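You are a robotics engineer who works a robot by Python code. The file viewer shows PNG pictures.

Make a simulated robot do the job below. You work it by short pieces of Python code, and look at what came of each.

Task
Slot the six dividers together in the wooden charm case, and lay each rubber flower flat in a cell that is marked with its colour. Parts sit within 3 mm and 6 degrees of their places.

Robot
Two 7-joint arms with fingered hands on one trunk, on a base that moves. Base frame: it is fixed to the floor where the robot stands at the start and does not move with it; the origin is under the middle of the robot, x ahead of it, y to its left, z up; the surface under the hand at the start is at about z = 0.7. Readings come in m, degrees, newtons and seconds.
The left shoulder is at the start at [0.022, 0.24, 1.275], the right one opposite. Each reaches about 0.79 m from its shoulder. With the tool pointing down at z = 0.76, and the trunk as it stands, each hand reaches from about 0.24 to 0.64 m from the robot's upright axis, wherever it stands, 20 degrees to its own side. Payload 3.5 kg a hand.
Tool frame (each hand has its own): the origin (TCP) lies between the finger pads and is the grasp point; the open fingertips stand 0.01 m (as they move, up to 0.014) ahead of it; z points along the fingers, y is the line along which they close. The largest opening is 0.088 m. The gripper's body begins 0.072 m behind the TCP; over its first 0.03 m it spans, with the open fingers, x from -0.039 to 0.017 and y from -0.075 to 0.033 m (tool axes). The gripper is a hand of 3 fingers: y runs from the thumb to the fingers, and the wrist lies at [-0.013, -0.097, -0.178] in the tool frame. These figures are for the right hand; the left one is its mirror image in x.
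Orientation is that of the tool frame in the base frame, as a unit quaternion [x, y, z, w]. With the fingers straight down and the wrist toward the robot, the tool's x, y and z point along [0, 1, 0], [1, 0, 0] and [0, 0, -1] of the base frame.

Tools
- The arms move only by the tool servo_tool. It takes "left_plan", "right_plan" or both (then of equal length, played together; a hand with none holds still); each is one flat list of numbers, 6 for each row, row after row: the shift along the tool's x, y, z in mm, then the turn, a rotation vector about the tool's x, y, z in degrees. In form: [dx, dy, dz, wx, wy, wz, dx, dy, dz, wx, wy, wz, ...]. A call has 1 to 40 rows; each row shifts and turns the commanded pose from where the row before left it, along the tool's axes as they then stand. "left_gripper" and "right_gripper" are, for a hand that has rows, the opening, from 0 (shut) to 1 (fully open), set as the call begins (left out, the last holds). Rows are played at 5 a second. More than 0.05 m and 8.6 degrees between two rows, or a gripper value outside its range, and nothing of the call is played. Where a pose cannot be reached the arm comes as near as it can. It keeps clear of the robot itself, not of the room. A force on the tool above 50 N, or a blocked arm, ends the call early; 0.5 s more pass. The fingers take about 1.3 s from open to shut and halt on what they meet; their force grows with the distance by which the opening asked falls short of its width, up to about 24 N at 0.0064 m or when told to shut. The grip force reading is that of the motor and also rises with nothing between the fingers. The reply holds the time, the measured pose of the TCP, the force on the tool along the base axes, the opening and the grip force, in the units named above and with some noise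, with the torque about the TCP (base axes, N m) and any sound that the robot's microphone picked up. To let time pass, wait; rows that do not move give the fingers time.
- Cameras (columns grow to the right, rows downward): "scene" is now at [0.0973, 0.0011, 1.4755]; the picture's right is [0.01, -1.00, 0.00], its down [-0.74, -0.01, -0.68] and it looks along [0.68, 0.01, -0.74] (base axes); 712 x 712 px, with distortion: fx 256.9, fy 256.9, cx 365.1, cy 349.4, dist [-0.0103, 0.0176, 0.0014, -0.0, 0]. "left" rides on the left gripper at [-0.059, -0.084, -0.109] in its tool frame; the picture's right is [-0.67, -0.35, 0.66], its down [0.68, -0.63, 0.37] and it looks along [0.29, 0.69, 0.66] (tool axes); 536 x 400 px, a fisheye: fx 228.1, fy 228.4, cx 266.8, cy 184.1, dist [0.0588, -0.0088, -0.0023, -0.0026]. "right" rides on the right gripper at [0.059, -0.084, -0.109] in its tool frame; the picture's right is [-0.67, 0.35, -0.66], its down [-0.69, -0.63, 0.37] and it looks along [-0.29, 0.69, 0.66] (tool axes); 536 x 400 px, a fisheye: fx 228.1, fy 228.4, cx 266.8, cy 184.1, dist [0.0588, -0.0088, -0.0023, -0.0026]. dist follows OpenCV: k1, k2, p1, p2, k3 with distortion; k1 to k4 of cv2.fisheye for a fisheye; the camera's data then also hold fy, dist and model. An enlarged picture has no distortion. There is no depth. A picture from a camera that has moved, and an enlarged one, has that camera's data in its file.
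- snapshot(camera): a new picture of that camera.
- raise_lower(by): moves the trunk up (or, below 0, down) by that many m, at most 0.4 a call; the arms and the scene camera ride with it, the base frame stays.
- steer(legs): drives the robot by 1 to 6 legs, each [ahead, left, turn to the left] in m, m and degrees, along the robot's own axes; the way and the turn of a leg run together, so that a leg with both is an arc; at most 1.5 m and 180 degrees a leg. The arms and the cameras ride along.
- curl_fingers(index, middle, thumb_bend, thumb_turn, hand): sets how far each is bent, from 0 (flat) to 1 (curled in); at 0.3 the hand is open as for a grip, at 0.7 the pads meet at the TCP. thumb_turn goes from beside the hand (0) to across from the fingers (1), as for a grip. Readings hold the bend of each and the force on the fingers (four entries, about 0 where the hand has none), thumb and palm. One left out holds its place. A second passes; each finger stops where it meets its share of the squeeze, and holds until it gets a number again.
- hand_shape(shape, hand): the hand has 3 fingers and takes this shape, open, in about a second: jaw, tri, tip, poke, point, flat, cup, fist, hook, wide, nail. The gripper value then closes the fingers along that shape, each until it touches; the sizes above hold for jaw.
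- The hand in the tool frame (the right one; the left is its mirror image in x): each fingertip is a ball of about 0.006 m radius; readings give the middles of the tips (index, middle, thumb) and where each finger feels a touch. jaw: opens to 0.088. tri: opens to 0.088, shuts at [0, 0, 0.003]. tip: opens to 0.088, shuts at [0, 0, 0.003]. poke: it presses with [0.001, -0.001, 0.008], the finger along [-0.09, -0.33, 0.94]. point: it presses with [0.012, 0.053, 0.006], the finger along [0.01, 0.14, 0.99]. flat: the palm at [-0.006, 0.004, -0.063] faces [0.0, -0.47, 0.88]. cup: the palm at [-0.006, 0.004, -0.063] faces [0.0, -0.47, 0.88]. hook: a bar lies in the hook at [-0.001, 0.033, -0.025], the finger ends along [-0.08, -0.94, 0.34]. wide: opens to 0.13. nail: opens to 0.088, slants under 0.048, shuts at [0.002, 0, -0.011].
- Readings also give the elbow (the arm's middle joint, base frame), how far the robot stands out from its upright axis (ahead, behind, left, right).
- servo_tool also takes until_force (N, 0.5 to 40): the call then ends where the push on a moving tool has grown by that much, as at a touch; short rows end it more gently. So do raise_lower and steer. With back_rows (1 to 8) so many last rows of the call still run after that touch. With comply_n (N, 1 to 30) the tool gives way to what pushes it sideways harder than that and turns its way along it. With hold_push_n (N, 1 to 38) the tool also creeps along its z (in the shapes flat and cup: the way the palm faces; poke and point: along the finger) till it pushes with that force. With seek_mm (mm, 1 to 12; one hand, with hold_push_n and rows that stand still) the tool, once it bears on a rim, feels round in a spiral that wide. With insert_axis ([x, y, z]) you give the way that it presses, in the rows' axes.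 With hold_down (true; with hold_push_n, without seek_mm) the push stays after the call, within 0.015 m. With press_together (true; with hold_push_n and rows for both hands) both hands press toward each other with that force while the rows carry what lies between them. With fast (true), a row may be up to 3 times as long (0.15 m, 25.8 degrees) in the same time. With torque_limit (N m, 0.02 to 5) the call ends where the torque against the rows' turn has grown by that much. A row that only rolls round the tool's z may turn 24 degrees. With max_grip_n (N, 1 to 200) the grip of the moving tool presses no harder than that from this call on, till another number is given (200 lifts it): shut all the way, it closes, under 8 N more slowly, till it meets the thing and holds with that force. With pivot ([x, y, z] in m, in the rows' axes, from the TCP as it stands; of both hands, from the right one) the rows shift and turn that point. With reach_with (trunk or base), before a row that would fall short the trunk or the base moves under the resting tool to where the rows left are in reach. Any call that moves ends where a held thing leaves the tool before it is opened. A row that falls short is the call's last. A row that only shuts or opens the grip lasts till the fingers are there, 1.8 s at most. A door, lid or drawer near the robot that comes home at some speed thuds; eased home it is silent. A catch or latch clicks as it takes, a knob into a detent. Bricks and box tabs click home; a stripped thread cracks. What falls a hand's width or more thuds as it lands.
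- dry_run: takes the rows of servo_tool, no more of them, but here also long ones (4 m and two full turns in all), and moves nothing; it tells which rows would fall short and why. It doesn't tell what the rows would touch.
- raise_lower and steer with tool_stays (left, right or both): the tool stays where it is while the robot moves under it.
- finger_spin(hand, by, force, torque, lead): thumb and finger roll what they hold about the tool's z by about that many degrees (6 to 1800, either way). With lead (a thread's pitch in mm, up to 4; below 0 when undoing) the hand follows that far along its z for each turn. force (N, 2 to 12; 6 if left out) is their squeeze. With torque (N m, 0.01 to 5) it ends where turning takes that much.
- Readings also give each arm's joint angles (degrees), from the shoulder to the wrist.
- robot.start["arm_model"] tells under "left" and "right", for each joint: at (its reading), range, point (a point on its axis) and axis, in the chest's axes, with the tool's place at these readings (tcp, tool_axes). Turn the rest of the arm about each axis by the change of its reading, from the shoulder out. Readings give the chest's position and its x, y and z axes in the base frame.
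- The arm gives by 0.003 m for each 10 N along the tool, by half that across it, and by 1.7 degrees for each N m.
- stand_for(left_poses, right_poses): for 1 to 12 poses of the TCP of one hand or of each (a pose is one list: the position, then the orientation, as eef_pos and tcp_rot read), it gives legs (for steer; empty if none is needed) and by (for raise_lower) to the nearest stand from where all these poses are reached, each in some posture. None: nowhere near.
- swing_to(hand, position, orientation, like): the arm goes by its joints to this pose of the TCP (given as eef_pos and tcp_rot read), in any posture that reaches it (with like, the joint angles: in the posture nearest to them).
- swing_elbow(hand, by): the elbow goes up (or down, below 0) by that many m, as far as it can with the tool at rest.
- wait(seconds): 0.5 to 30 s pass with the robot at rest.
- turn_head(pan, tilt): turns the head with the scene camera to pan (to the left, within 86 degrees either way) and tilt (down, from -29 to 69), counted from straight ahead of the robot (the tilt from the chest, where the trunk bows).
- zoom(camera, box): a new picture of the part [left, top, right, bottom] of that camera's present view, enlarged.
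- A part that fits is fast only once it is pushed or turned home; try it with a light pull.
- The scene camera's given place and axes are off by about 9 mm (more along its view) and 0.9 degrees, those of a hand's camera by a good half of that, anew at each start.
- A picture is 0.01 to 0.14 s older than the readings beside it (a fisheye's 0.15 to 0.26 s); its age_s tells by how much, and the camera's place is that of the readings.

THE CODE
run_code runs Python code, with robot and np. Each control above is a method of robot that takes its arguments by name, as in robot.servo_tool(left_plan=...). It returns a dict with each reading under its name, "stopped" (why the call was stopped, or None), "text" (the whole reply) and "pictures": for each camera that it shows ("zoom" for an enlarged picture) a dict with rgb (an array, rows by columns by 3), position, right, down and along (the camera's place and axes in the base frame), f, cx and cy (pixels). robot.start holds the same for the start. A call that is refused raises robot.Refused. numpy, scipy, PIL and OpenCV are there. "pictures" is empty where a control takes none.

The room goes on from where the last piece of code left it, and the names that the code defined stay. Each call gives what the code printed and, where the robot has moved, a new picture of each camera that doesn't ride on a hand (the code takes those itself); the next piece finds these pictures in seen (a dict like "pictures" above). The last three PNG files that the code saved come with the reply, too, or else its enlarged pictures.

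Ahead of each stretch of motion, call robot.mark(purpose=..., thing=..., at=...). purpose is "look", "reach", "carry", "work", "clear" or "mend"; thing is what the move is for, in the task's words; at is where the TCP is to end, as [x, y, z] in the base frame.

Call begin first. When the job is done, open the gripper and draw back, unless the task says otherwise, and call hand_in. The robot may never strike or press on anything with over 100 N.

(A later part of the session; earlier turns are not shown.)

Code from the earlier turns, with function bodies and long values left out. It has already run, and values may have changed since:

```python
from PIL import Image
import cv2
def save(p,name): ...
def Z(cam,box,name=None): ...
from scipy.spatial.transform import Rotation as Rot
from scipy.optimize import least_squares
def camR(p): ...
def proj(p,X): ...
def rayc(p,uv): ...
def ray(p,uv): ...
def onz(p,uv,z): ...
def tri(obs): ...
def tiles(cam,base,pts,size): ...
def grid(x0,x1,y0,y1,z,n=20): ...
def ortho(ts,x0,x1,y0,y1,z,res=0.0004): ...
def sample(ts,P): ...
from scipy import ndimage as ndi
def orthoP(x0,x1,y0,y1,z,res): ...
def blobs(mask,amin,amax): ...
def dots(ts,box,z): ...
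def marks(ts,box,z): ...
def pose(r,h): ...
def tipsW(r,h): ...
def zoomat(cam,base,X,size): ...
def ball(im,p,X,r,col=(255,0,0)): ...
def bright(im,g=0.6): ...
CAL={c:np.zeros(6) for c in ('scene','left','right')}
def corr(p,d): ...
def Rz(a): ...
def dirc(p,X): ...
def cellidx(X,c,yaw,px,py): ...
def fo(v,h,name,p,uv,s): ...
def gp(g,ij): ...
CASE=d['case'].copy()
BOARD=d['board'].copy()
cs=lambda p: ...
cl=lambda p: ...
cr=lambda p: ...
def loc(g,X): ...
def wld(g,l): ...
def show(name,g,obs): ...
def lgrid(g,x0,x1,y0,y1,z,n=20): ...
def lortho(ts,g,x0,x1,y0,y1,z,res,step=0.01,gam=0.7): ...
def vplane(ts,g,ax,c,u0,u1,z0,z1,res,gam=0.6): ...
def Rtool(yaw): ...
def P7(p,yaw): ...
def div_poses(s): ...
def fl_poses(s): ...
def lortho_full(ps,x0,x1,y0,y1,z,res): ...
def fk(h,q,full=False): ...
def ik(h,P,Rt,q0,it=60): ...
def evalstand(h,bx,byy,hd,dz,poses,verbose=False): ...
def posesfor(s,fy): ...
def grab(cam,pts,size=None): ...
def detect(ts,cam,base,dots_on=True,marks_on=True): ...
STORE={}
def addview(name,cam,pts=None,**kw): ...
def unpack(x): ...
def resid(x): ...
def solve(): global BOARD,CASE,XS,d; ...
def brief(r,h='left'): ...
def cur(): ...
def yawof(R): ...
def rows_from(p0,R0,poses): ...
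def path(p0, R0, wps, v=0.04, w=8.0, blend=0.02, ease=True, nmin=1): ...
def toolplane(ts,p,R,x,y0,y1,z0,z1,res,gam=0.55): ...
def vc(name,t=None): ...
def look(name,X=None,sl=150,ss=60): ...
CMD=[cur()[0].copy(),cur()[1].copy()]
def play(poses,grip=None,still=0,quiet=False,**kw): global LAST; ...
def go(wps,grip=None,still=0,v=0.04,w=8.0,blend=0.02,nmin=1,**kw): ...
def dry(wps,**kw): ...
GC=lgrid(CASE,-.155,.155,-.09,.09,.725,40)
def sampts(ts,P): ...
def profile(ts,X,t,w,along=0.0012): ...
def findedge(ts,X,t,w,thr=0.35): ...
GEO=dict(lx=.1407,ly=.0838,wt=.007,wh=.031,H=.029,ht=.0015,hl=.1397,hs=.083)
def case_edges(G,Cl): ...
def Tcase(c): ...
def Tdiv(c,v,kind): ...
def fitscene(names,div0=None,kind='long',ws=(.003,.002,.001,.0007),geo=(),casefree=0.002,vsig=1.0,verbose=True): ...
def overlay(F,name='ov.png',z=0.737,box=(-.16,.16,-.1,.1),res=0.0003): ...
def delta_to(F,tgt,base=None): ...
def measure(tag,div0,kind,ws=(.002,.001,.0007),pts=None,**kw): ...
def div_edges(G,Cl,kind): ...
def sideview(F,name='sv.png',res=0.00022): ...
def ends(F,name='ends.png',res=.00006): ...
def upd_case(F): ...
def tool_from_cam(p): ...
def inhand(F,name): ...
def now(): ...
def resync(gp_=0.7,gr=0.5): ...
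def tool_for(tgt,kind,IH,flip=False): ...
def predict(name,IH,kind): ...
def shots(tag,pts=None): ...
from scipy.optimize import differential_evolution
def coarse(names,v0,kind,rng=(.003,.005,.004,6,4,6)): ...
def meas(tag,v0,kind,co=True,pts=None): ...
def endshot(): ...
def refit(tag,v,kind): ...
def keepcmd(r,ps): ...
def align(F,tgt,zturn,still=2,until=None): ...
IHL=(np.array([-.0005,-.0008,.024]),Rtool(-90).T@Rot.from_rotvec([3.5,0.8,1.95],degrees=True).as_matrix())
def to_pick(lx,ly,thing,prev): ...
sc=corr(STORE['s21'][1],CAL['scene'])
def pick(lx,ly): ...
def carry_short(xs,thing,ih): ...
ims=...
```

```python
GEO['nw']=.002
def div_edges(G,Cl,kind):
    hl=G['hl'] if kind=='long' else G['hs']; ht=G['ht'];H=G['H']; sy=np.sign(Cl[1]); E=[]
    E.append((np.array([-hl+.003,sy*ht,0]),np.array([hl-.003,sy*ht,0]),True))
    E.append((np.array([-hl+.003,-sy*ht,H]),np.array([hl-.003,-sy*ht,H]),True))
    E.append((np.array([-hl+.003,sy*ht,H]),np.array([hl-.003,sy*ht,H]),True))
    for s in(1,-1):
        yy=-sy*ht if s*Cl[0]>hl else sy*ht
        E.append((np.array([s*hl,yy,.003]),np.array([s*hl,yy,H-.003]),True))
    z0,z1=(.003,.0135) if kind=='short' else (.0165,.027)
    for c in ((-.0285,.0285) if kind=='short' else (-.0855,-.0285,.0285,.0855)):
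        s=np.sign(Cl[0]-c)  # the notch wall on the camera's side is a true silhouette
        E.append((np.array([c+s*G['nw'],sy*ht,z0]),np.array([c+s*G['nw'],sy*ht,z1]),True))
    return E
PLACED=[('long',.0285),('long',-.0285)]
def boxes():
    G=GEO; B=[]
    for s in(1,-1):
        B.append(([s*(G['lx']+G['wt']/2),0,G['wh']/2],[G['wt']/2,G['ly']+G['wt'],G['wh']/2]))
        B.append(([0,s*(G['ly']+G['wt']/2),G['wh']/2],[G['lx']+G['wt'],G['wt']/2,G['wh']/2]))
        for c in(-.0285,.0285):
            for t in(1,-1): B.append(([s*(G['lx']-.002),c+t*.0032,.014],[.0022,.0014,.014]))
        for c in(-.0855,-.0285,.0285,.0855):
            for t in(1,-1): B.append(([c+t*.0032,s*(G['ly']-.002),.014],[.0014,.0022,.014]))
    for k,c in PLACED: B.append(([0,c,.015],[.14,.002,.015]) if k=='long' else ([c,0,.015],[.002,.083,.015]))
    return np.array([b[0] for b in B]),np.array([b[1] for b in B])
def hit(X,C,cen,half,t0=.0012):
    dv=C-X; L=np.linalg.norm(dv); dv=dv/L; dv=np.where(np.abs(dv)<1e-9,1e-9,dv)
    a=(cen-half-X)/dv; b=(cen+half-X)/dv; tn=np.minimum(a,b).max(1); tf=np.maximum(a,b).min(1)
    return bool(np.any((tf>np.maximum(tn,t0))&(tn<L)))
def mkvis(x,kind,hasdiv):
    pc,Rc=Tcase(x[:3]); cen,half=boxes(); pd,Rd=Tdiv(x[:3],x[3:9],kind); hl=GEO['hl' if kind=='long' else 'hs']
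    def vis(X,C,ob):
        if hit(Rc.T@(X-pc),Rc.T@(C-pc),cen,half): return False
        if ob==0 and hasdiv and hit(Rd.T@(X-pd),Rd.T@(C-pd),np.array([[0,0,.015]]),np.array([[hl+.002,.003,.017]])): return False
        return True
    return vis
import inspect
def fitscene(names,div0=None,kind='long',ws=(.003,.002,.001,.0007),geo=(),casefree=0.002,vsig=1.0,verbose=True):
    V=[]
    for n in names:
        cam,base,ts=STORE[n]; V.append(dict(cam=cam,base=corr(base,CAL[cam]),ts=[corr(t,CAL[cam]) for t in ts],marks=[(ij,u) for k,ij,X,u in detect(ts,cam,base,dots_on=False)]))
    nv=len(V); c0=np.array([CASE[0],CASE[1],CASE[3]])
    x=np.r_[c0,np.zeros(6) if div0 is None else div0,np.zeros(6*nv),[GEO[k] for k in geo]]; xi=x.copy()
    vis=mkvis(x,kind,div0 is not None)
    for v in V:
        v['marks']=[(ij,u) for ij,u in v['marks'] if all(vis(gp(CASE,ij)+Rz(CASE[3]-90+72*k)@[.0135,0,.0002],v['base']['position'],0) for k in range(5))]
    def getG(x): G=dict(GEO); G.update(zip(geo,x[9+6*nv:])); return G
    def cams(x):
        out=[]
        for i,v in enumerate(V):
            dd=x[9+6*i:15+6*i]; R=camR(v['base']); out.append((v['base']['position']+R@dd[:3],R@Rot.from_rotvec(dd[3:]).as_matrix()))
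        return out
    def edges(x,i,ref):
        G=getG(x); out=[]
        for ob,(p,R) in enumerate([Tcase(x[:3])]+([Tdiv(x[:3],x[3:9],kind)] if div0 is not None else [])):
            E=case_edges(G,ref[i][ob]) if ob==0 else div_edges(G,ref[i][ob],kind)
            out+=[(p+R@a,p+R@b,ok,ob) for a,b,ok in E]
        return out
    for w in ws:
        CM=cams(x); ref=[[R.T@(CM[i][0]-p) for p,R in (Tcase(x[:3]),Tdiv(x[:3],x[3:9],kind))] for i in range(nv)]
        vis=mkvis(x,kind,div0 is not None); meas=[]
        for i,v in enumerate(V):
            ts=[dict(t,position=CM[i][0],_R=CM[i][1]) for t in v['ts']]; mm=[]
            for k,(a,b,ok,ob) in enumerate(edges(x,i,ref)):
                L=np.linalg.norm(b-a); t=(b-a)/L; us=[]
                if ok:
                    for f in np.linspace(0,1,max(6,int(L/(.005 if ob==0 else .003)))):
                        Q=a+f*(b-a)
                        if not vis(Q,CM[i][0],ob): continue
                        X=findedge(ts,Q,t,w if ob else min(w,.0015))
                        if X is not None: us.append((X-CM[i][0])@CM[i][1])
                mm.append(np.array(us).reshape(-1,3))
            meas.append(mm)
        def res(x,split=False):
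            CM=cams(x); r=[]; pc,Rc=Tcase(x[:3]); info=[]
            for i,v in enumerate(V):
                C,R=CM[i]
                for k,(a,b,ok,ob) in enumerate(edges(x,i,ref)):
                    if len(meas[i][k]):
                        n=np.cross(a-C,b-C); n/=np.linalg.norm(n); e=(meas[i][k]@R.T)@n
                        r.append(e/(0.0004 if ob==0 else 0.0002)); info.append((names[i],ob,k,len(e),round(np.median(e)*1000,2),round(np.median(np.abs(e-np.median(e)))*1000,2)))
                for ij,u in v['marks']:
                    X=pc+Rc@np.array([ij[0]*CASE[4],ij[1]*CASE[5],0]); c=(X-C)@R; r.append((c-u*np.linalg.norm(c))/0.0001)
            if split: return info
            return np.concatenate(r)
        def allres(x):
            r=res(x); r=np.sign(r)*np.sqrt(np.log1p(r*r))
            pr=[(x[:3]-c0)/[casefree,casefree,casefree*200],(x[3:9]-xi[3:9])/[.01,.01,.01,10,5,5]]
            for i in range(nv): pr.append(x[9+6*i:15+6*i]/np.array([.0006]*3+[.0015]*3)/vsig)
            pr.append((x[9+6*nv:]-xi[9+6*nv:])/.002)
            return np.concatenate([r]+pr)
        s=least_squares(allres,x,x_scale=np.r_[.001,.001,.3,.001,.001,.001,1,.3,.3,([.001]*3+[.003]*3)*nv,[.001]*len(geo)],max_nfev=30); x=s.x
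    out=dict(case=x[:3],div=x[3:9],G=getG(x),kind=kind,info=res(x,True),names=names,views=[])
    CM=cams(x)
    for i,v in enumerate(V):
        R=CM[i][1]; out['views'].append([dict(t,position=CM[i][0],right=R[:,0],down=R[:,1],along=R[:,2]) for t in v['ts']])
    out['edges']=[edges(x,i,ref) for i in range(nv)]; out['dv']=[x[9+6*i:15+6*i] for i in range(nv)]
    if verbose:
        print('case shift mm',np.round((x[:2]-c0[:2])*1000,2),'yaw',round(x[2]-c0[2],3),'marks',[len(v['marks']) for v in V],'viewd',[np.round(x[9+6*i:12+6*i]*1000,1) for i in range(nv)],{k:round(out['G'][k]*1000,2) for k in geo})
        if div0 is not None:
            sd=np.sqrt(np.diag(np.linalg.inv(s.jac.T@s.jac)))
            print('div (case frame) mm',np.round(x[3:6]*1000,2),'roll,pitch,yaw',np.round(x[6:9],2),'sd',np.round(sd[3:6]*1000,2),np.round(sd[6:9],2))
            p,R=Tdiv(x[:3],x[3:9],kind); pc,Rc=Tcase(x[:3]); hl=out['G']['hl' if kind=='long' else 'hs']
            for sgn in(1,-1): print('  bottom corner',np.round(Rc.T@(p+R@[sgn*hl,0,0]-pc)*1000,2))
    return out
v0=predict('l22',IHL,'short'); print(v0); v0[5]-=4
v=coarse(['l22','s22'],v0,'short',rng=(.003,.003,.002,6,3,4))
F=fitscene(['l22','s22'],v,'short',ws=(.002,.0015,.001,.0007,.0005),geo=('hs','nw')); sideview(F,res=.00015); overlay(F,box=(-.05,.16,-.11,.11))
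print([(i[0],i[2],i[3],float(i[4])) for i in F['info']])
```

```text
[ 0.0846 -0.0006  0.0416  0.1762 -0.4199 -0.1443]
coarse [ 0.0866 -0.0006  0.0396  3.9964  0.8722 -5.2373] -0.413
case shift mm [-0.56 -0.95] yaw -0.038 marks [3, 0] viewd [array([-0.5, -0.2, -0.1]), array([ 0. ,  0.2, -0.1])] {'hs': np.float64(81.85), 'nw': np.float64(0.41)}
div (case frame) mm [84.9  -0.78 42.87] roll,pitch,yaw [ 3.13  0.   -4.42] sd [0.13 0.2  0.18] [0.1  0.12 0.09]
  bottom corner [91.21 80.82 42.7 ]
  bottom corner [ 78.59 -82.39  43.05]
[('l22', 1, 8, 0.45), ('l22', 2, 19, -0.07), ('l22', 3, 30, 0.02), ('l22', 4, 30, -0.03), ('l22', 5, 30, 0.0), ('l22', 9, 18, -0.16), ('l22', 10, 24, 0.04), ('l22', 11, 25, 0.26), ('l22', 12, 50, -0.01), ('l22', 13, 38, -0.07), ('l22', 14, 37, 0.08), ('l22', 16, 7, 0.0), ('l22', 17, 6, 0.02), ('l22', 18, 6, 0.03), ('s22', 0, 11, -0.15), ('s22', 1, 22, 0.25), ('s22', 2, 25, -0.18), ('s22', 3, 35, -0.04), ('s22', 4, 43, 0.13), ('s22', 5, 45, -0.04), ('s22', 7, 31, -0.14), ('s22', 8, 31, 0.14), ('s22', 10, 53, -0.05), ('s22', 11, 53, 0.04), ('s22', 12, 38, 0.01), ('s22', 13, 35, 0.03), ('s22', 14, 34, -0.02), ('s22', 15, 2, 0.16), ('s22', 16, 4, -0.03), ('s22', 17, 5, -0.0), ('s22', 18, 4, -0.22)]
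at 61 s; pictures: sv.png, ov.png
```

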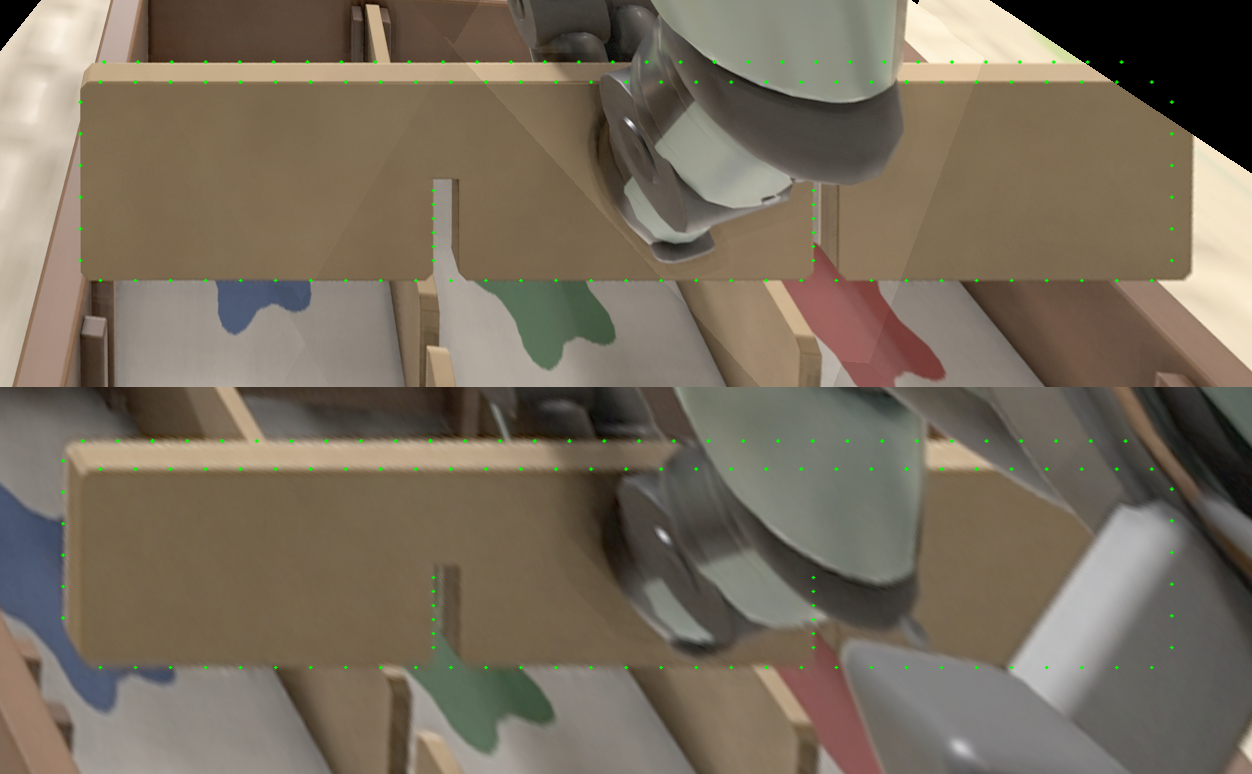

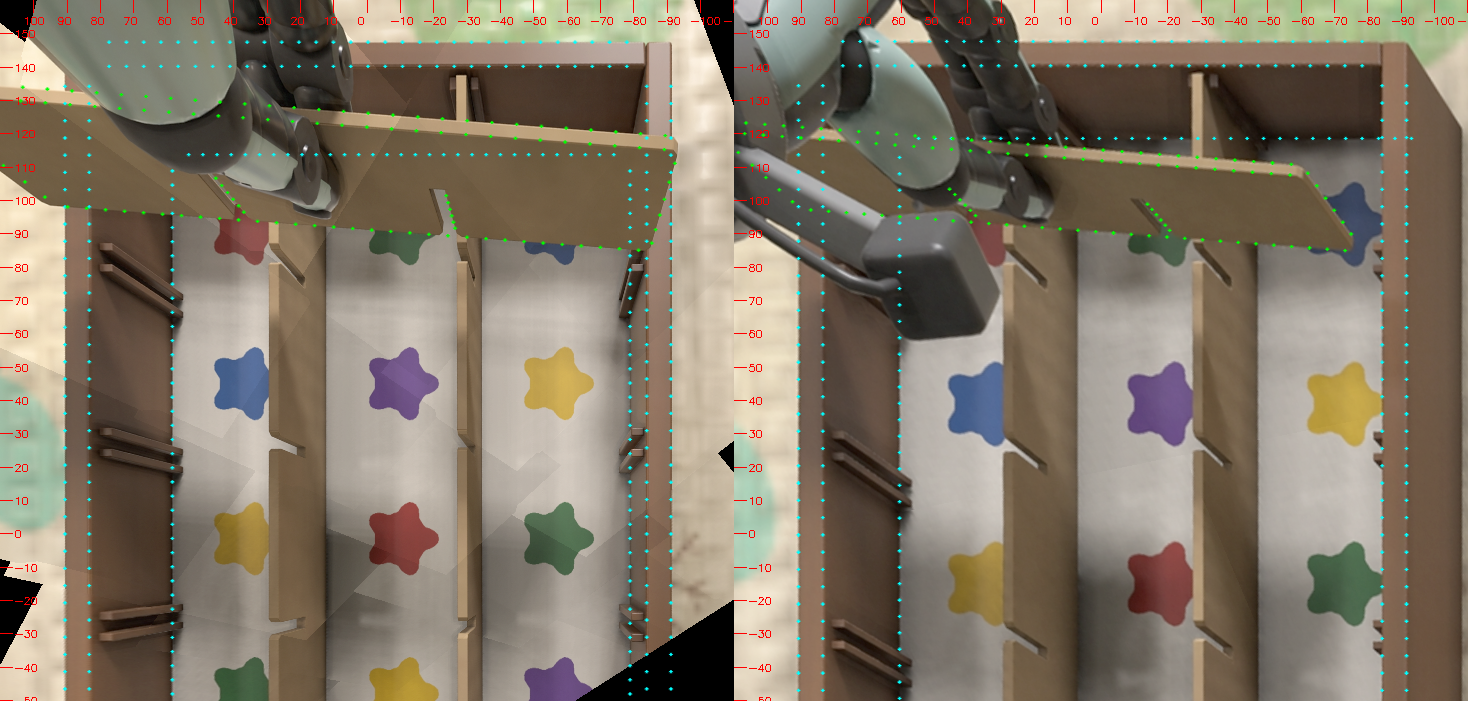

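```python
v=F['div'].copy(); v[1]+=.0015
F=fitscene(['l22','s22'],v,'short',ws=(.0015,.001,.0007,.0005)); sideview(F,res=.00015)
print([(i[0],i[2],i[3],float(i[4])) for i in F['info'] if i[1]])
F2=fitscene(['l22','s22'],F['div'],'short',ws=(.0007,.0005),geo=('hs','nw'))
```

```text
case shift mm [-0.62 -0.9 ] yaw -0.034 marks [3, 0] viewd [array([-0.5, -0.3,  0. ]), array([-0. ,  0.4,  0. ])] {}
div (case frame) mm [84.75  0.52 43.31] roll,pitch,yaw [ 3.    0.02 -4.44] sd [0.1  0.08 0.13] [0.09 0.09 0.07]
  bottom corner [91.17 83.27 43.11]
  bottom corner [ 78.32 -82.23  43.51]
[('l22', 12, 51, 0.0), ('l22', 13, 38, -0.1), ('l22', 14, 39, 0.06), ('l22', 15, 5, -0.03), ('l22', 16, 7, 0.06), ('l22', 17, 6, -0.12), ('l22', 18, 6, 0.1), ('s22', 12, 37, -0.0), ('s22', 13, 35, 0.04), ('s22', 14, 33, -0.01), ('s22', 15, 3, 0.31), ('s22', 16, 7, 0.24), ('s22', 17, 5, -0.01), ('s22', 18, 4, -0.24)]
case shift mm [-0.62 -0.63] yaw -0.006 marks [3, 0] viewd [array([-0.3, -0.3, -0. ]), array([-0.1,  0.2,  0. ])] {'hs': np.float64(82.55), 'nw': np.float64(1.17)}
div (case frame) mm [84.99  0.36 42.93] roll,pitch,yaw [ 3.1  -0.45 -4.14] sd [0.25 0.3  0.36] [0.12 0.18 0.13]
  bottom corner [90.96 82.69 43.42]
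  bottom corner [ 79.01 -81.97  42.44]
at 61 s; pictures: sv.png
```

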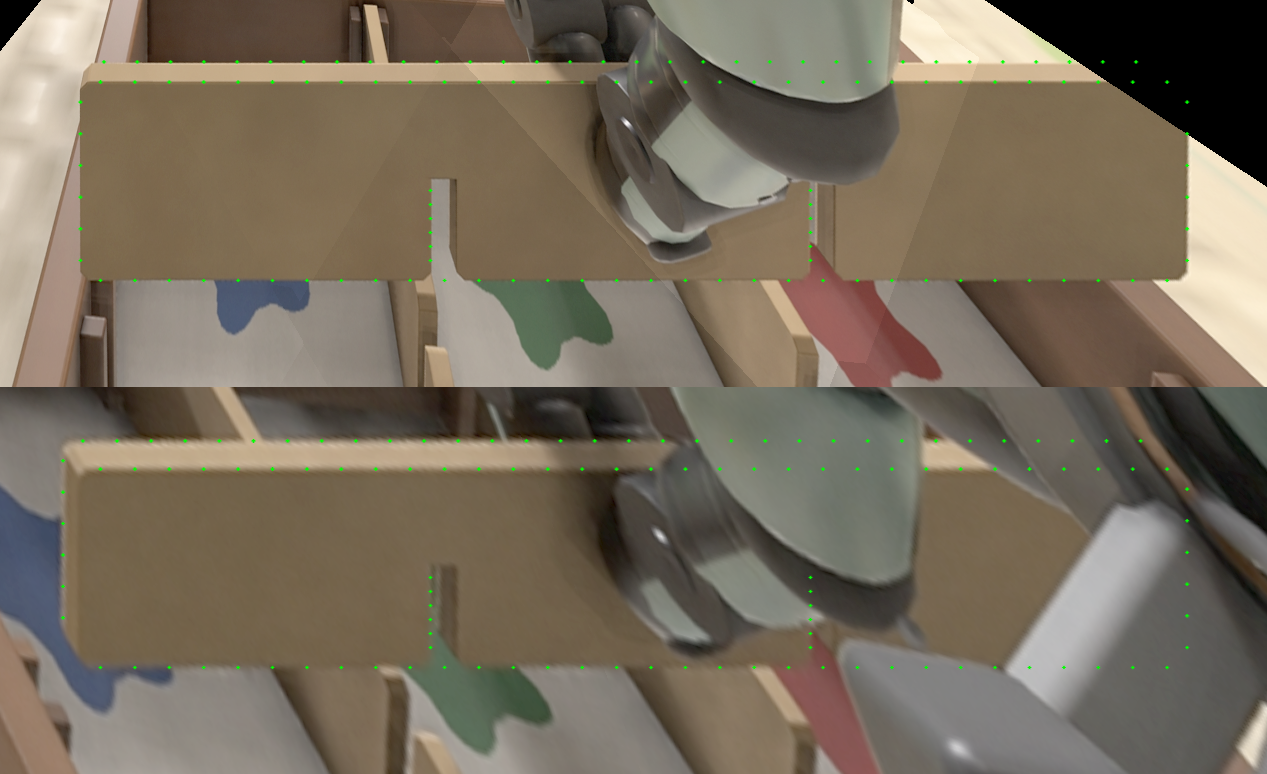

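```python
GEO['nw']=.00195
_de=div_edges
def div_edges(G,Cl,kind):
    E=_de(G,Cl,kind); sy=np.sign(Cl[1])
    if kind=='short':
        for c in(-.0285,.0285):
            s=-np.sign(Cl[0]-c); E.append((np.array([c+s*G['nw'],sy*G['ht'],.003]),np.array([c+s*G['nw'],sy*G['ht'],.0135]),abs(Cl[0]-c)>.015))
    return E
def meas_s(tag,v0,rng=(.002,.002,.0015,4,2,3),shoot=True):
    v0=np.array(v0,float); nm=['l'+tag,'s'+tag]
    if shoot:
        pts=np.vstack([GC,lgrid(CASE,v0[0]-.012,v0[0]+.012,-.095,.095,CASE[2]+v0[2]+.032,12)]); shots(tag,pts)
    v=coarse(nm,v0,'short',rng=rng); v[2]=v0[2]+0*v[2] if False else v[2]
    F=fitscene(nm,v,'short',ws=(.0025,.0015,.001,.0007,.0005)); sideview(F,res=.00017)
    ih=inhand(F,'l'+tag); F['ih']=ih
    print('in hand',ih[0],Rot.from_matrix(Rtool(-90)@ih[1]).as_rotvec(degrees=True),'edge res',[(i[0][0],i[2],i[3],float(i[4])) for i in F['info'] if i[1]==1])
    return F
tgt=[.0855,0,.036,0,0,0]
r=align(F,tgt,.042); F=meas_s('23',tgt)
```

```text
t 62.5 stopped None pos [0.6465 0.2728 0.7642] yaw -6.96 tilt [ 0.25 -6.51] F [0.1, -0.1, -0.2] T [0.0, -0.05, -0.03] w 0.0005 g 24.1 ff [14.0, 7.6, 0.1, 0.1, 21.7, 0.0]
   err mm [-0.6  0.5 -0.2] rot [0.18 0.02 0.03]
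[[-0.0038, 0.005, 0.0026], [0.0074, 0.0063, 0.0036], [0.0004, -0.0046, 0.0012]]
coarse [ 0.0859 -0.      0.0345  0.8845 -1.9037  2.4742] -0.401
case shift mm [0.4  0.61] yaw -0.049 marks [2, 0] viewd [array([-0.6, -1.1, -0.8]), array([-0.6,  0.3,  0.2])] {}
div (case frame) mm [85.24 -0.1  36.19] roll,pitch,yaw [ 0.74 -0.12  1.03] sd [0.1  0.08 0.12] [0.09 0.08 0.07]
  bottom corner [83.75 82.88 36.37]
  bottom corner [ 86.73 -83.09  36.  ]
in hand [-0.0017 -0.0006  0.0218] [ 7.0897  1.0517 -1.5456] edge res [('l', 12, 50, -0.01), ('l', 13, 41, -0.04), ('l', 14, 44, 0.09), ('l', 15, 7, 0.08), ('l', 16, 7, -0.05), ('l', 18, 6, -0.36), ('l', 19, 6, 0.32), ('l', 20, 6, 0.02), ('s', 12, 42, 0.03), ('s', 13, 33, -0.01), ('s', 14, 31, -0.04), ('s', 15, 3, 0.05), ('s', 16, 7, 0.09), ('s', 17, 6, -0.06), ('s', 18, 2, -0.11), ('s', 19, 6, -0.01), ('s', 20, 3, -0.02)]
at 63 s; pictures: scene, sv.png
```

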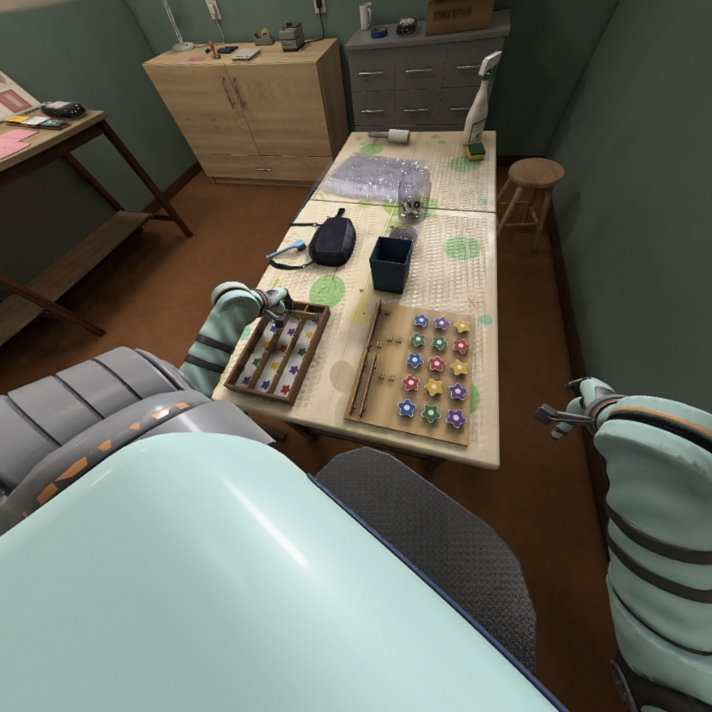

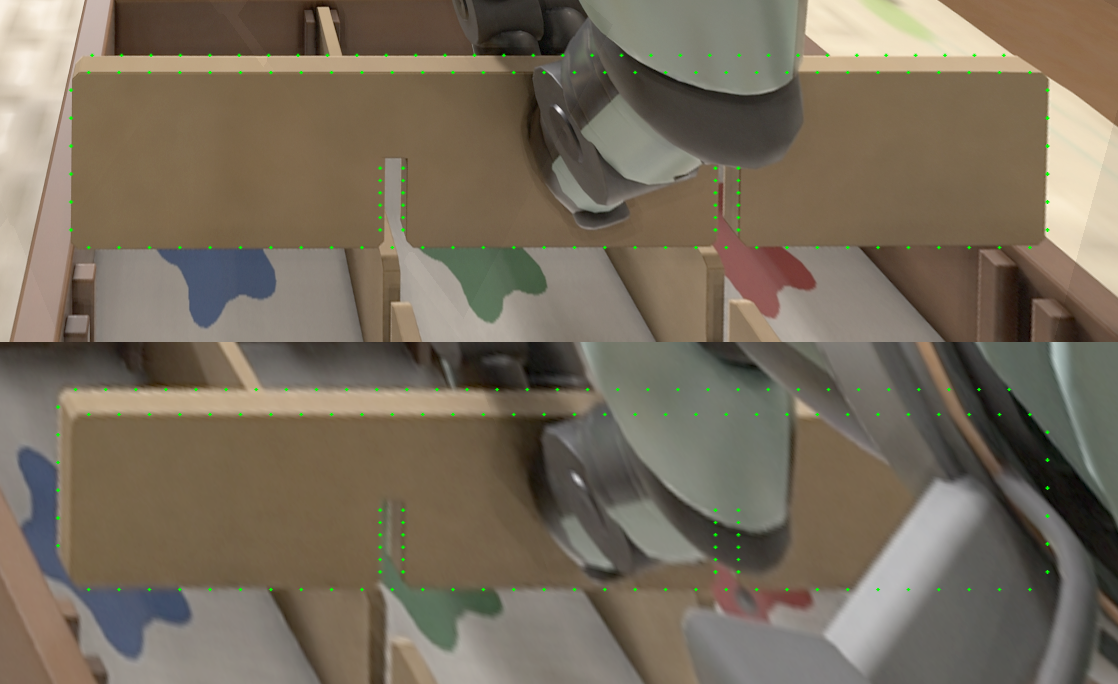

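```python
def coarse2(F0,v0,kind,rng):
    g6=np.array([F0['case'][0],F0['case'][1],0,F0['case'][2]]); res=.0002; z=CASE[2]+v0[2]+.012; data=[]
    box=(v0[0]-.04,v0[0]+.05,-.11,.13) if kind=='short' else (-.17,.19,v0[1]-.05,v0[1]+.05)
    Rb=Rz(0 if kind=='long' else 90)
    for ts in F0['views']:
        im=np.sqrt(sample(ts,wld(g6,orthoP(*box,z,res))).astype(float)); C=loc(g6,ts[0]['position'])
        gx=-ndi.gaussian_filter(im,(1.3,1.3,0),order=(1,0,0)); gy=-ndi.gaussian_filter(im,(1.3,1.3,0),order=(0,1,0))
        for a,b,ok in div_edges(GEO,Rb.T@(C-[v0[0],v0[1],CASE[2]]),kind):
            if not ok: continue
            L=np.linalg.norm(b-a); P=a+np.linspace(0,1,30 if L>.05 else 6)[:,None]*(b-a)
            X=P[[0,-1]]@Rb.T+v0[:3]+[0,0,CASE[2]]; X=C+(X-C)*((z-C[2])/(X[:,2]-C[2]))[:,None]; t=X[1]-X[0]; t/=np.linalg.norm(t)
            g=np.linalg.norm(-t[1]*gx+t[0]*gy,axis=2); g=ndi.gaussian_filter(np.minimum(g,0.15),0.8)
            data.append((g,C,P,1.0 if L>.05 else 0.5))
    def sc(Vs):
        Vs=Vs.T; R=Rb@Rot.from_rotvec(Vs[:,3:],degrees=True).as_matrix(); tot=0
        for g,C,P,w in data:
            X=np.einsum('nij,kj->nki',R,P)+Vs[:,None,:3]+[0,0,CASE[2]]
            X=C+(X-C)*((z-C[2])/(X[...,2]-C[2]))[...,None]
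            tot=tot+w*ndi.map_coordinates(g,[(box[1]-X[...,0])/res,(box[3]-X[...,1])/res],order=1).mean(1)
        return -tot
    rg=np.array(rng,float); sols=[]
    for seed in range(4):
        s=differential_evolution(sc,list(zip(v0-rg,v0+rg)),popsize=50,maxiter=250,vectorized=True,updating='deferred',polish=False,tol=1e-4,seed=seed,strategy='rand1bin',recombination=.95,mutation=(.4,.8)); sols.append(s)
    sols.sort(key=lambda s:s.fun); print('coarse',sols[0].x,[round(float(s.fun),3) for s in sols]); return sols[0].x
def meas_s(tag,v0,rng=(.003,.003,.003,4,2,3),shoot=True,kind='short'):
    v0=np.array(v0,float); nm=['l'+tag,'s'+tag]
    if shoot:
        pts=np.vstack([GC,lgrid(CASE,v0[0]-.012,v0[0]+.012,-.095,.095,CASE[2]+v0[2]+.032,12)]); shots(tag,pts)
    F0=fitscene(nm,None,kind,ws=(.0015,.001,.0007),verbose=False)
    v=coarse2(F0,v0,kind,rng)
    keep=CASE.copy(); upd_case(F0); SV={n:STORE[n] for n in nm}
    for n,dv in zip(nm,F0['dv']):
        cam,base,ts=STORE[n]; STORE[n]=(cam,corr(base,dv),[corr(t,dv) for t in ts])
    try:
        F=fitscene(nm,v,kind,ws=(.0007,.0005,.0004)); ih=inhand(F,'l'+tag)
    finally:
        STORE.update(SV); CASE[:]=keep
    sideview(F,res=.00017); F['ih']=ih
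    print('case',F['case'],'in hand',ih[0],Rot.from_matrix(Rtool(-90)@ih[1]).as_rotvec(degrees=True),'edge res',[(i[0][0],i[2],i[3],float(i[4])) for i in F['info'] if i[1]==1])
    return F
F=meas_s('23',tgt,shoot=False)
```

```text
coarse [ 0.0855 -0.0005  0.0366  0.243   0.6925 -0.059 ] [-1.542, -1.542, -1.542, -1.542]
case shift mm [ 0.53 -0.37] yaw -0.024 marks [3, 0] viewd [array([-0.1, -0.3,  0. ]), array([-0.2,  0.3,  0.1])] {}
div (case frame) mm [85.24 -0.02 36.49] roll,pitch,yaw [0.59 0.29 0.52] sd [0.09 0.08 0.12] [0.1  0.08 0.07]
  bottom corner [84.49 82.98 36.07]
  bottom corner [ 86.   -83.01  36.91]
case [ 0.5635  0.2864 -9.4911] in hand [-0.0008 -0.0012  0.0224] [ 6.9555  1.5212 -2.0391] edge res [('l', 12, 49, -0.0), ('l', 13, 42, -0.08), ('l', 14, 43, 0.09), ('l', 15, 7, 0.02), ('l', 16, 7, 0.06), ('l', 17, 6, -0.2), ('l', 18, 6, -0.0), ('l', 19, 6, -0.21), ('l', 20, 4, 0.01), ('s', 12, 35, -0.02), ('s', 13, 34, -0.03), ('s', 14, 29, -0.02), ('s', 15, 3, 0.03), ('s', 16, 3, 0.07), ('s', 17, 3, 0.15), ('s', 18, 1, 0.06), ('s', 19, 4, -0.02), ('s', 20, 1, -0.08)]
at 63 s; pictures: sv.png
```

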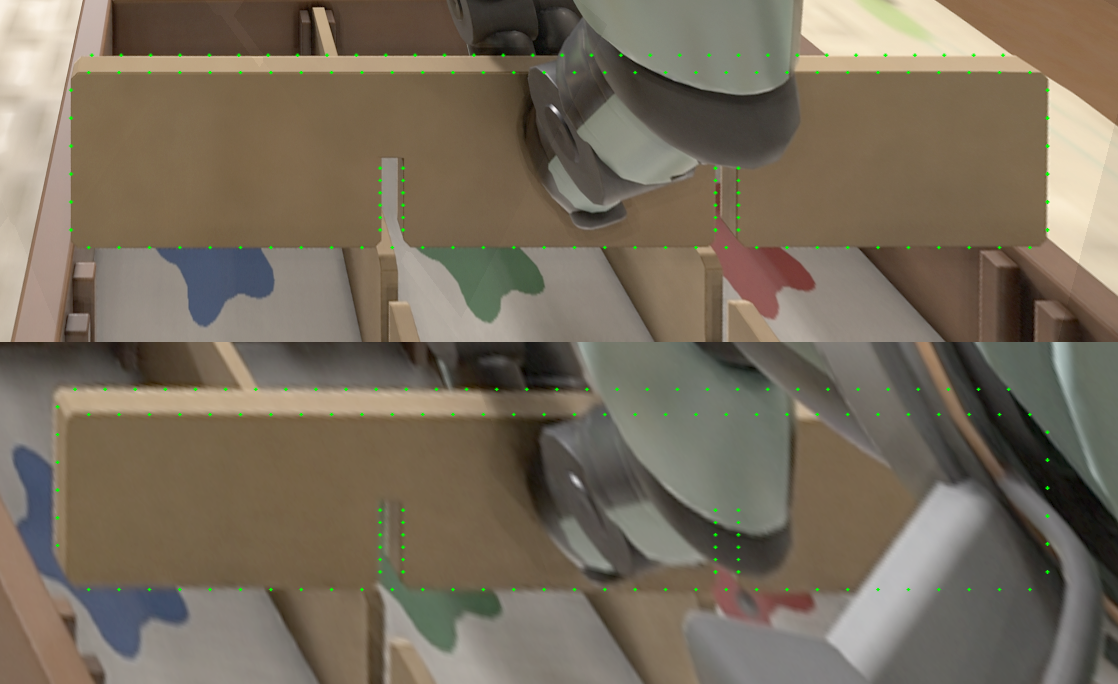

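```python
tgt=[.0855,0,.0318,0,0,0]
r=align(F,tgt,.0362); F=meas_s('24',tgt,rng=(.002,.002,.002,2,1.5,2)); ends(F)
```

```text
t 63.6 stopped None pos [0.6465 0.2736 0.7597] yaw -7.63 tilt [ 0.33 -7.17] F [0.0, 0.3, -0.3] T [0.03, 0.01, -0.01] w 0.0005 g 24.0 ff [14.2, 7.7, 0.0, 0.0, 21.7, 0.1]
   err mm [-0.6  1.4  0. ] rot [ 0.15  0.01 -0.09]
[[-0.0038, 0.005, 0.0026], [0.0074, 0.0063, 0.0036], [0.0004, -0.0046, 0.0012]]
coarse [ 0.0857 -0.      0.0314 -0.7706 -0.5308  1.2944] [-1.548, -1.548, -1.548, -1.548]
case shift mm [-0.2   0.16] yaw 0.041 marks [3, 0] viewd [array([ 0.1, -0.1,  0.1]), array([-0.1,  0.1, -0. ])] {}
div (case frame) mm [85.82 -0.25 31.48] roll,pitch,yaw [-0.19 -0.25  0.87] sd [0.09 0.08 0.12] [0.09 0.08 0.06]
  bottom corner [84.56 82.74 31.85]
  bottom corner [ 87.08 -83.24  31.12]
case [ 0.564   0.2859 -9.5086] in hand [-0.0005 -0.0013  0.0225] [ 6.8211  1.0411 -1.1619] edge res [('l', 12, 51, 0.0), ('l', 13, 42, -0.07), ('l', 14, 43, 0.06), ('l', 15, 7, -0.06), ('l', 16, 7, 0.01), ('l', 17, 6, -0.17), ('l', 18, 6, 0.02), ('l', 19, 6, 0.08), ('l', 20, 4, 0.06), ('s', 12, 41, -0.01), ('s', 13, 33, 0.01), ('s', 14, 31, -0.02), ('s', 15, 1, 0.34), ('s', 16, 7, 0.01), ('s', 17, 6, -0.19), ('s', 18, 2, 0.11), ('s', 19, 6, 0.1), ('s', 20, 2, 0.1)]
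at 64 s; pictures: scene, sv.png, ends.png
```

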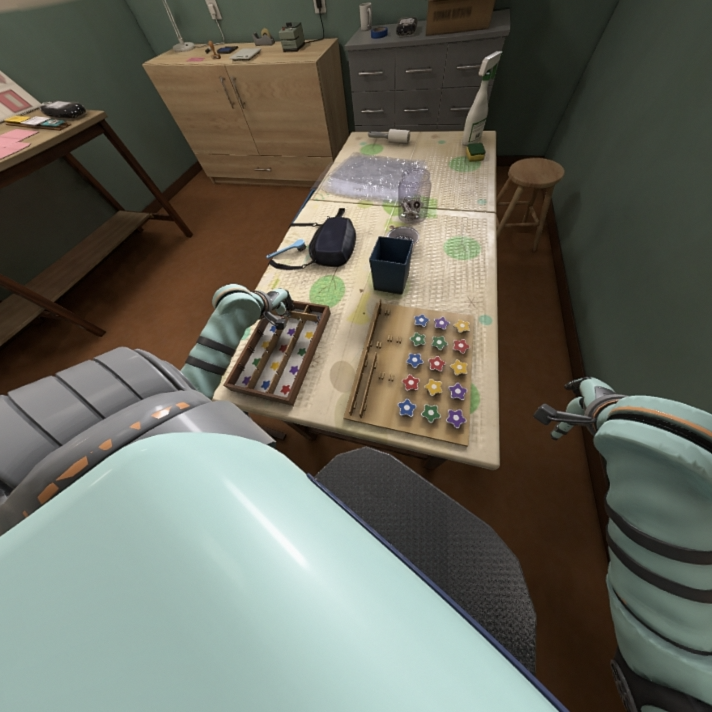

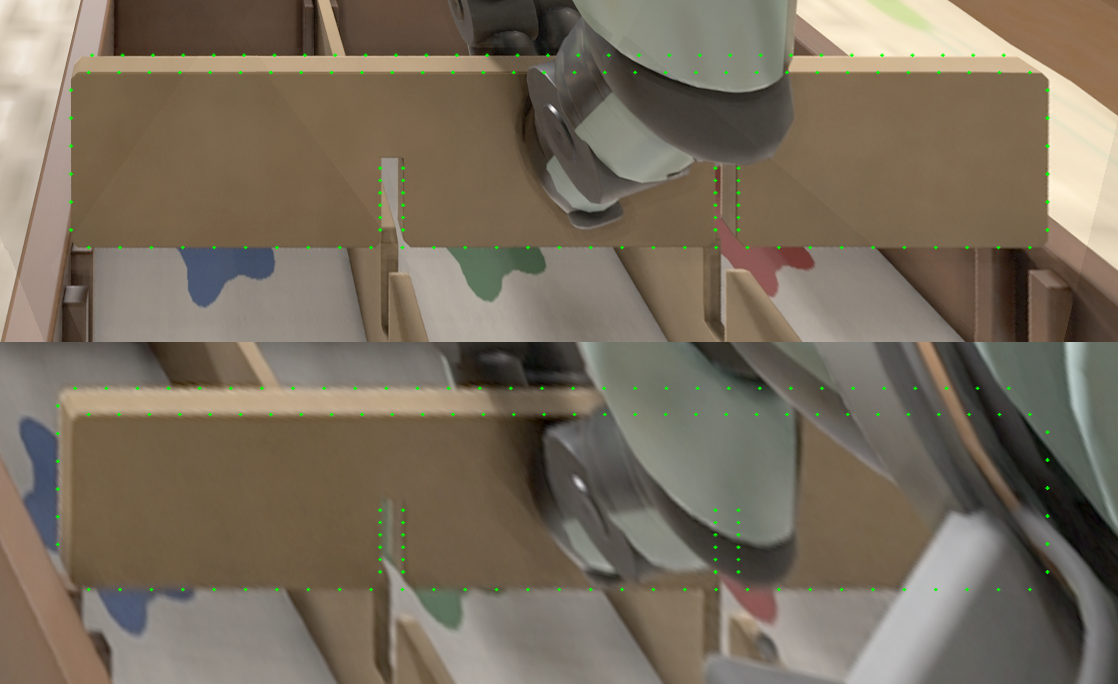

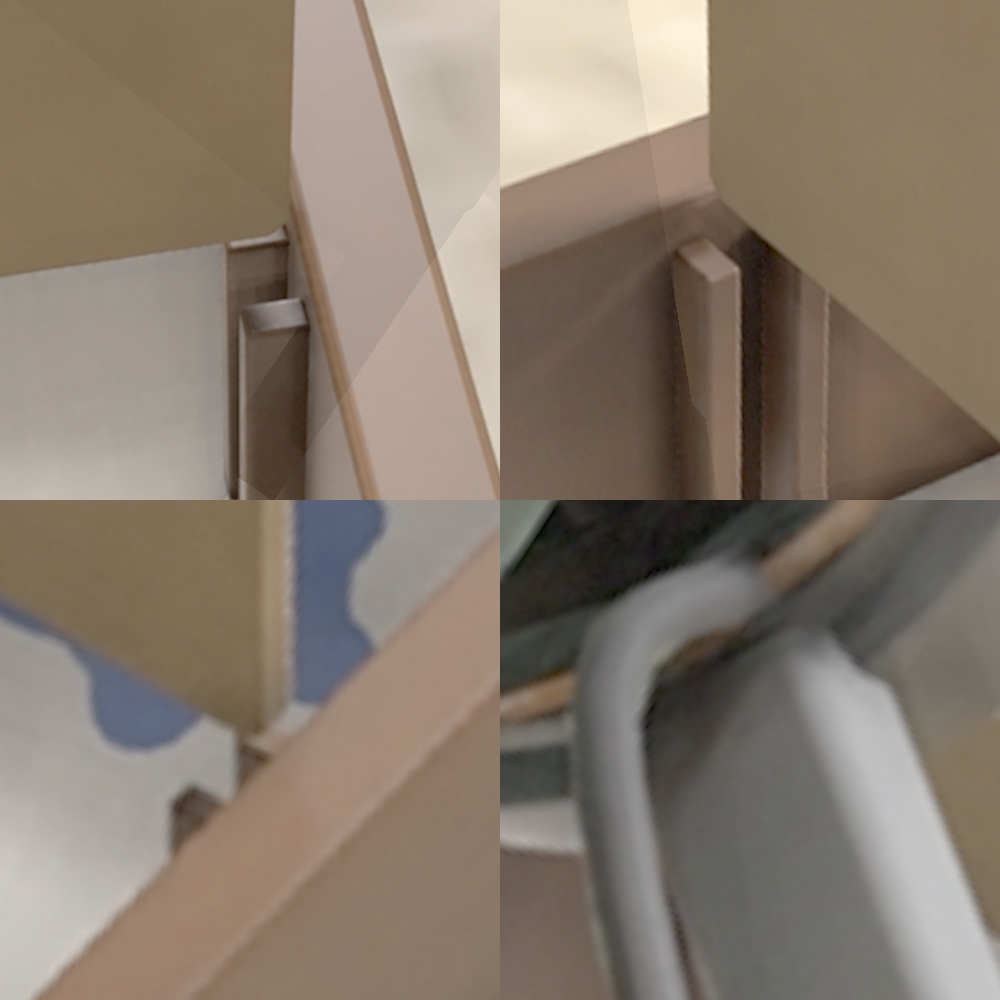

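```python
def insert1(F,xs,zend=.022,yaw=0):
    upd_case(F); z0=max(F['div'][2],.0318)
    w1=delta_to(F,[xs,0,z0,0,0,yaw]); p,R=w1; n=int(np.ceil((z0-zend)/.0032))
    ps=[w1]+[(p+[0,0,-(z0-zend)*k/n],R) for k in range(1,n+1)]
    r=play(ps,still=2,until_force=3); keepcmd(r,ps); print(r['left_fingertips']); return r
r=insert1(F,.0855,yaw=-0.1); F=meas_s('25',[.0855,0,.022,0,0,0],rng=(.003,.002,.004,4,4,4)); ends(F)
```

```text
t 65.1 stopped stopped in row 5 (left hand): the force on the tool changed by as much as was asked; the commanded pose now lies on the row's line, as far along as the tool got pos [0.6469 0.2719 0.7544] yaw -8.53 tilt [ 0.2  -7.09] F [0.0, 0.0, 0.8] T [0.0, -0.02, 0.01] w 0.0008 g 23.5 ff [13.5, 9.4, 0.1, 0.0, 22.9, 0.0]
   err mm [-0.1 -0.7  4.2] rot [ 0.34 -0.14 -0.01]
   NOTE ["stopped in row 5 (left hand): the force on the tool changed by as much as was asked; the commanded pose now lies on the row's line, as far along as the tool got"]
[[-0.0038, 0.005, 0.0026], [0.0071, 0.0062, 0.0035], [0.0, -0.0038, 0.0013]]
coarse [ 0.0863  0.0003  0.026  -0.0374 -1.2093  0.3093] [-1.492, -1.492, -1.492, -1.492]
case shift mm [-0.19  0.16] yaw 0.029 marks [3, 0] viewd [array([ 0.1, -0.1, -0. ]), array([-0.1, -0.1, -0. ])] {}
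div (case frame) mm [85.72 -0.24 27.47] roll,pitch,yaw [-0.57 -0.96 -0.04] sd [0.09 0.08 0.11] [0.09 0.07 0.06]
  bottom corner [85.78 82.75 28.86]
  bottom corner [ 85.66 -83.23  26.08]
case [ 0.5642  0.2863 -9.476 ] in hand [-0.0007 -0.0013  0.0222] [ 6.3432  0.3535 -1.1194] edge res [('l', 12, 49, -0.01), ('l', 13, 42, -0.06), ('l', 14, 44, 0.09), ('l', 15, 7, -0.05), ('l', 16, 6, 0.01), ('l', 17, 6, -0.13), ('l', 18, 6, 0.01), ('l', 19, 6, 0.12), ('l', 20, 5, 0.04), ('s', 12, 42, 0.03), ('s', 13, 35, -0.01), ('s', 14, 32, -0.01), ('s', 15, 6, -0.02), ('s', 16, 6, -0.04), ('s', 17, 6, -0.13), ('s', 18, 1, 0.35), ('s', 19, 6, 0.18)]
at 65 s; pictures: scene, sv.png, ends.png
```

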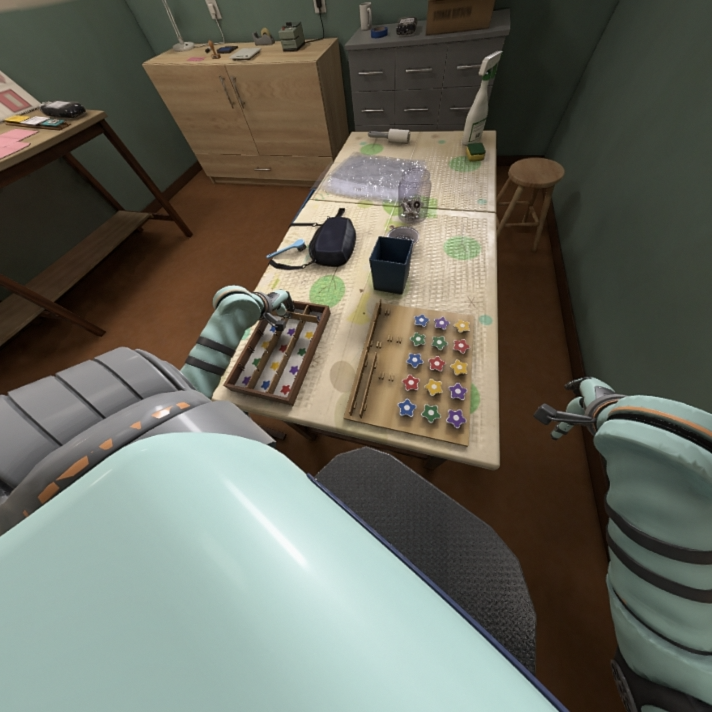

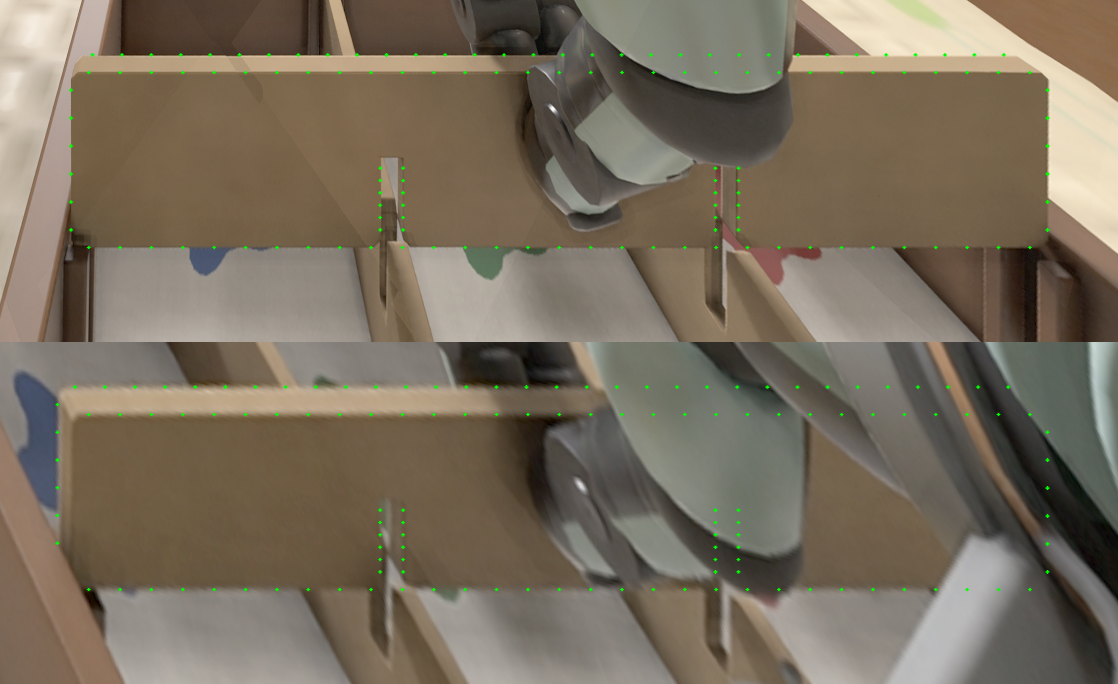

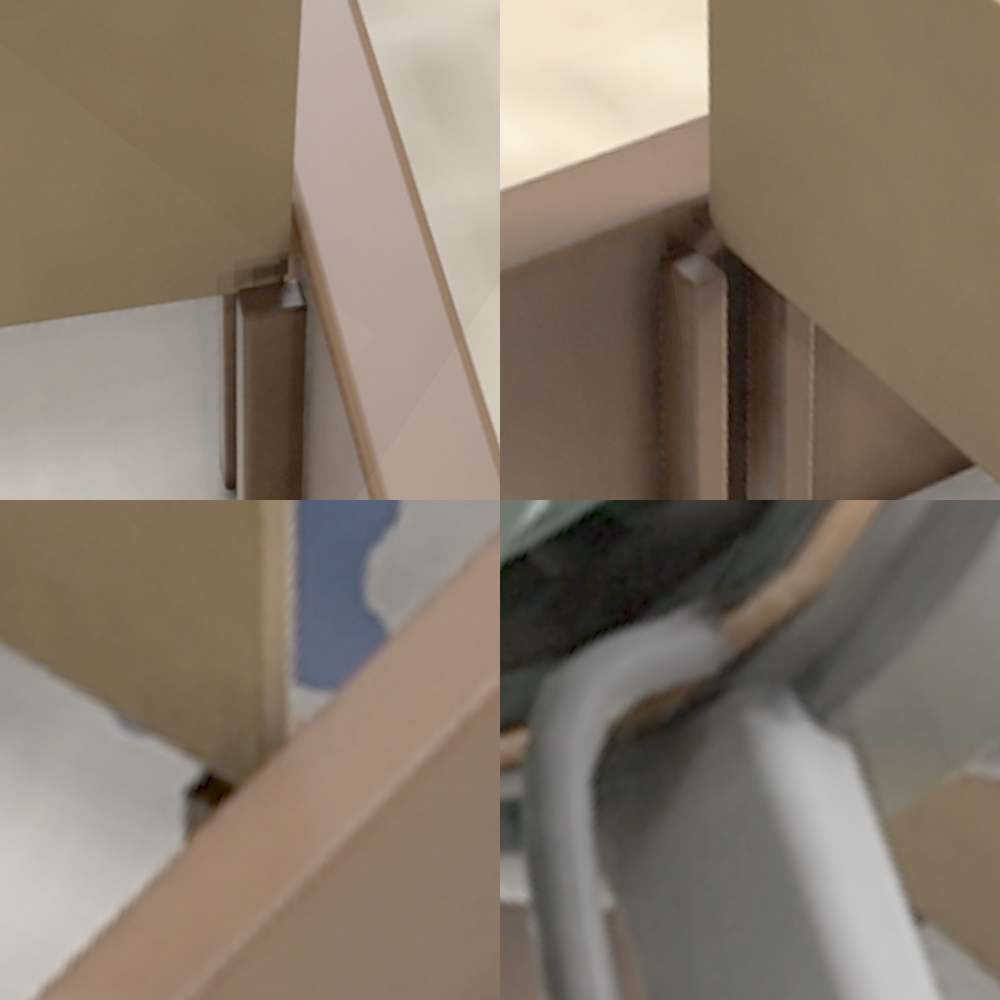

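```python
def longs_view(F,xs,name='o1.png'):
    g=np.array([F['case'][0],F['case'][1],0,F['case'][2]]); rows=[]
    for ts in F['views']:
        row=[]
        for yc in(.0285,-.0285):
            for xc in xs:
                res=.00005; im=lortho(ts,g,xc-.009,xc+.009,yc-.009,yc+.009,CASE[2]+.0298,res,step=None,gam=.55); n=len(im)
                for a in(-.002,.002): k=int((.009-a)/res); cv2.line(im,(0,k),(n,k),(255,0,0),1)
                for a in(-.00155,.00155): k=int((.009-a)/res); cv2.line(im,(k,0),(k,n),(255,0,0),1)
                row.append(im[:360,:360])
        rows.append(np.hstack(row))
    Image.fromarray(np.vstack(rows)).save(name)
longs_view(F,[.0855,.0285])
```

```text
at 65 s; pictures: o1.png
```

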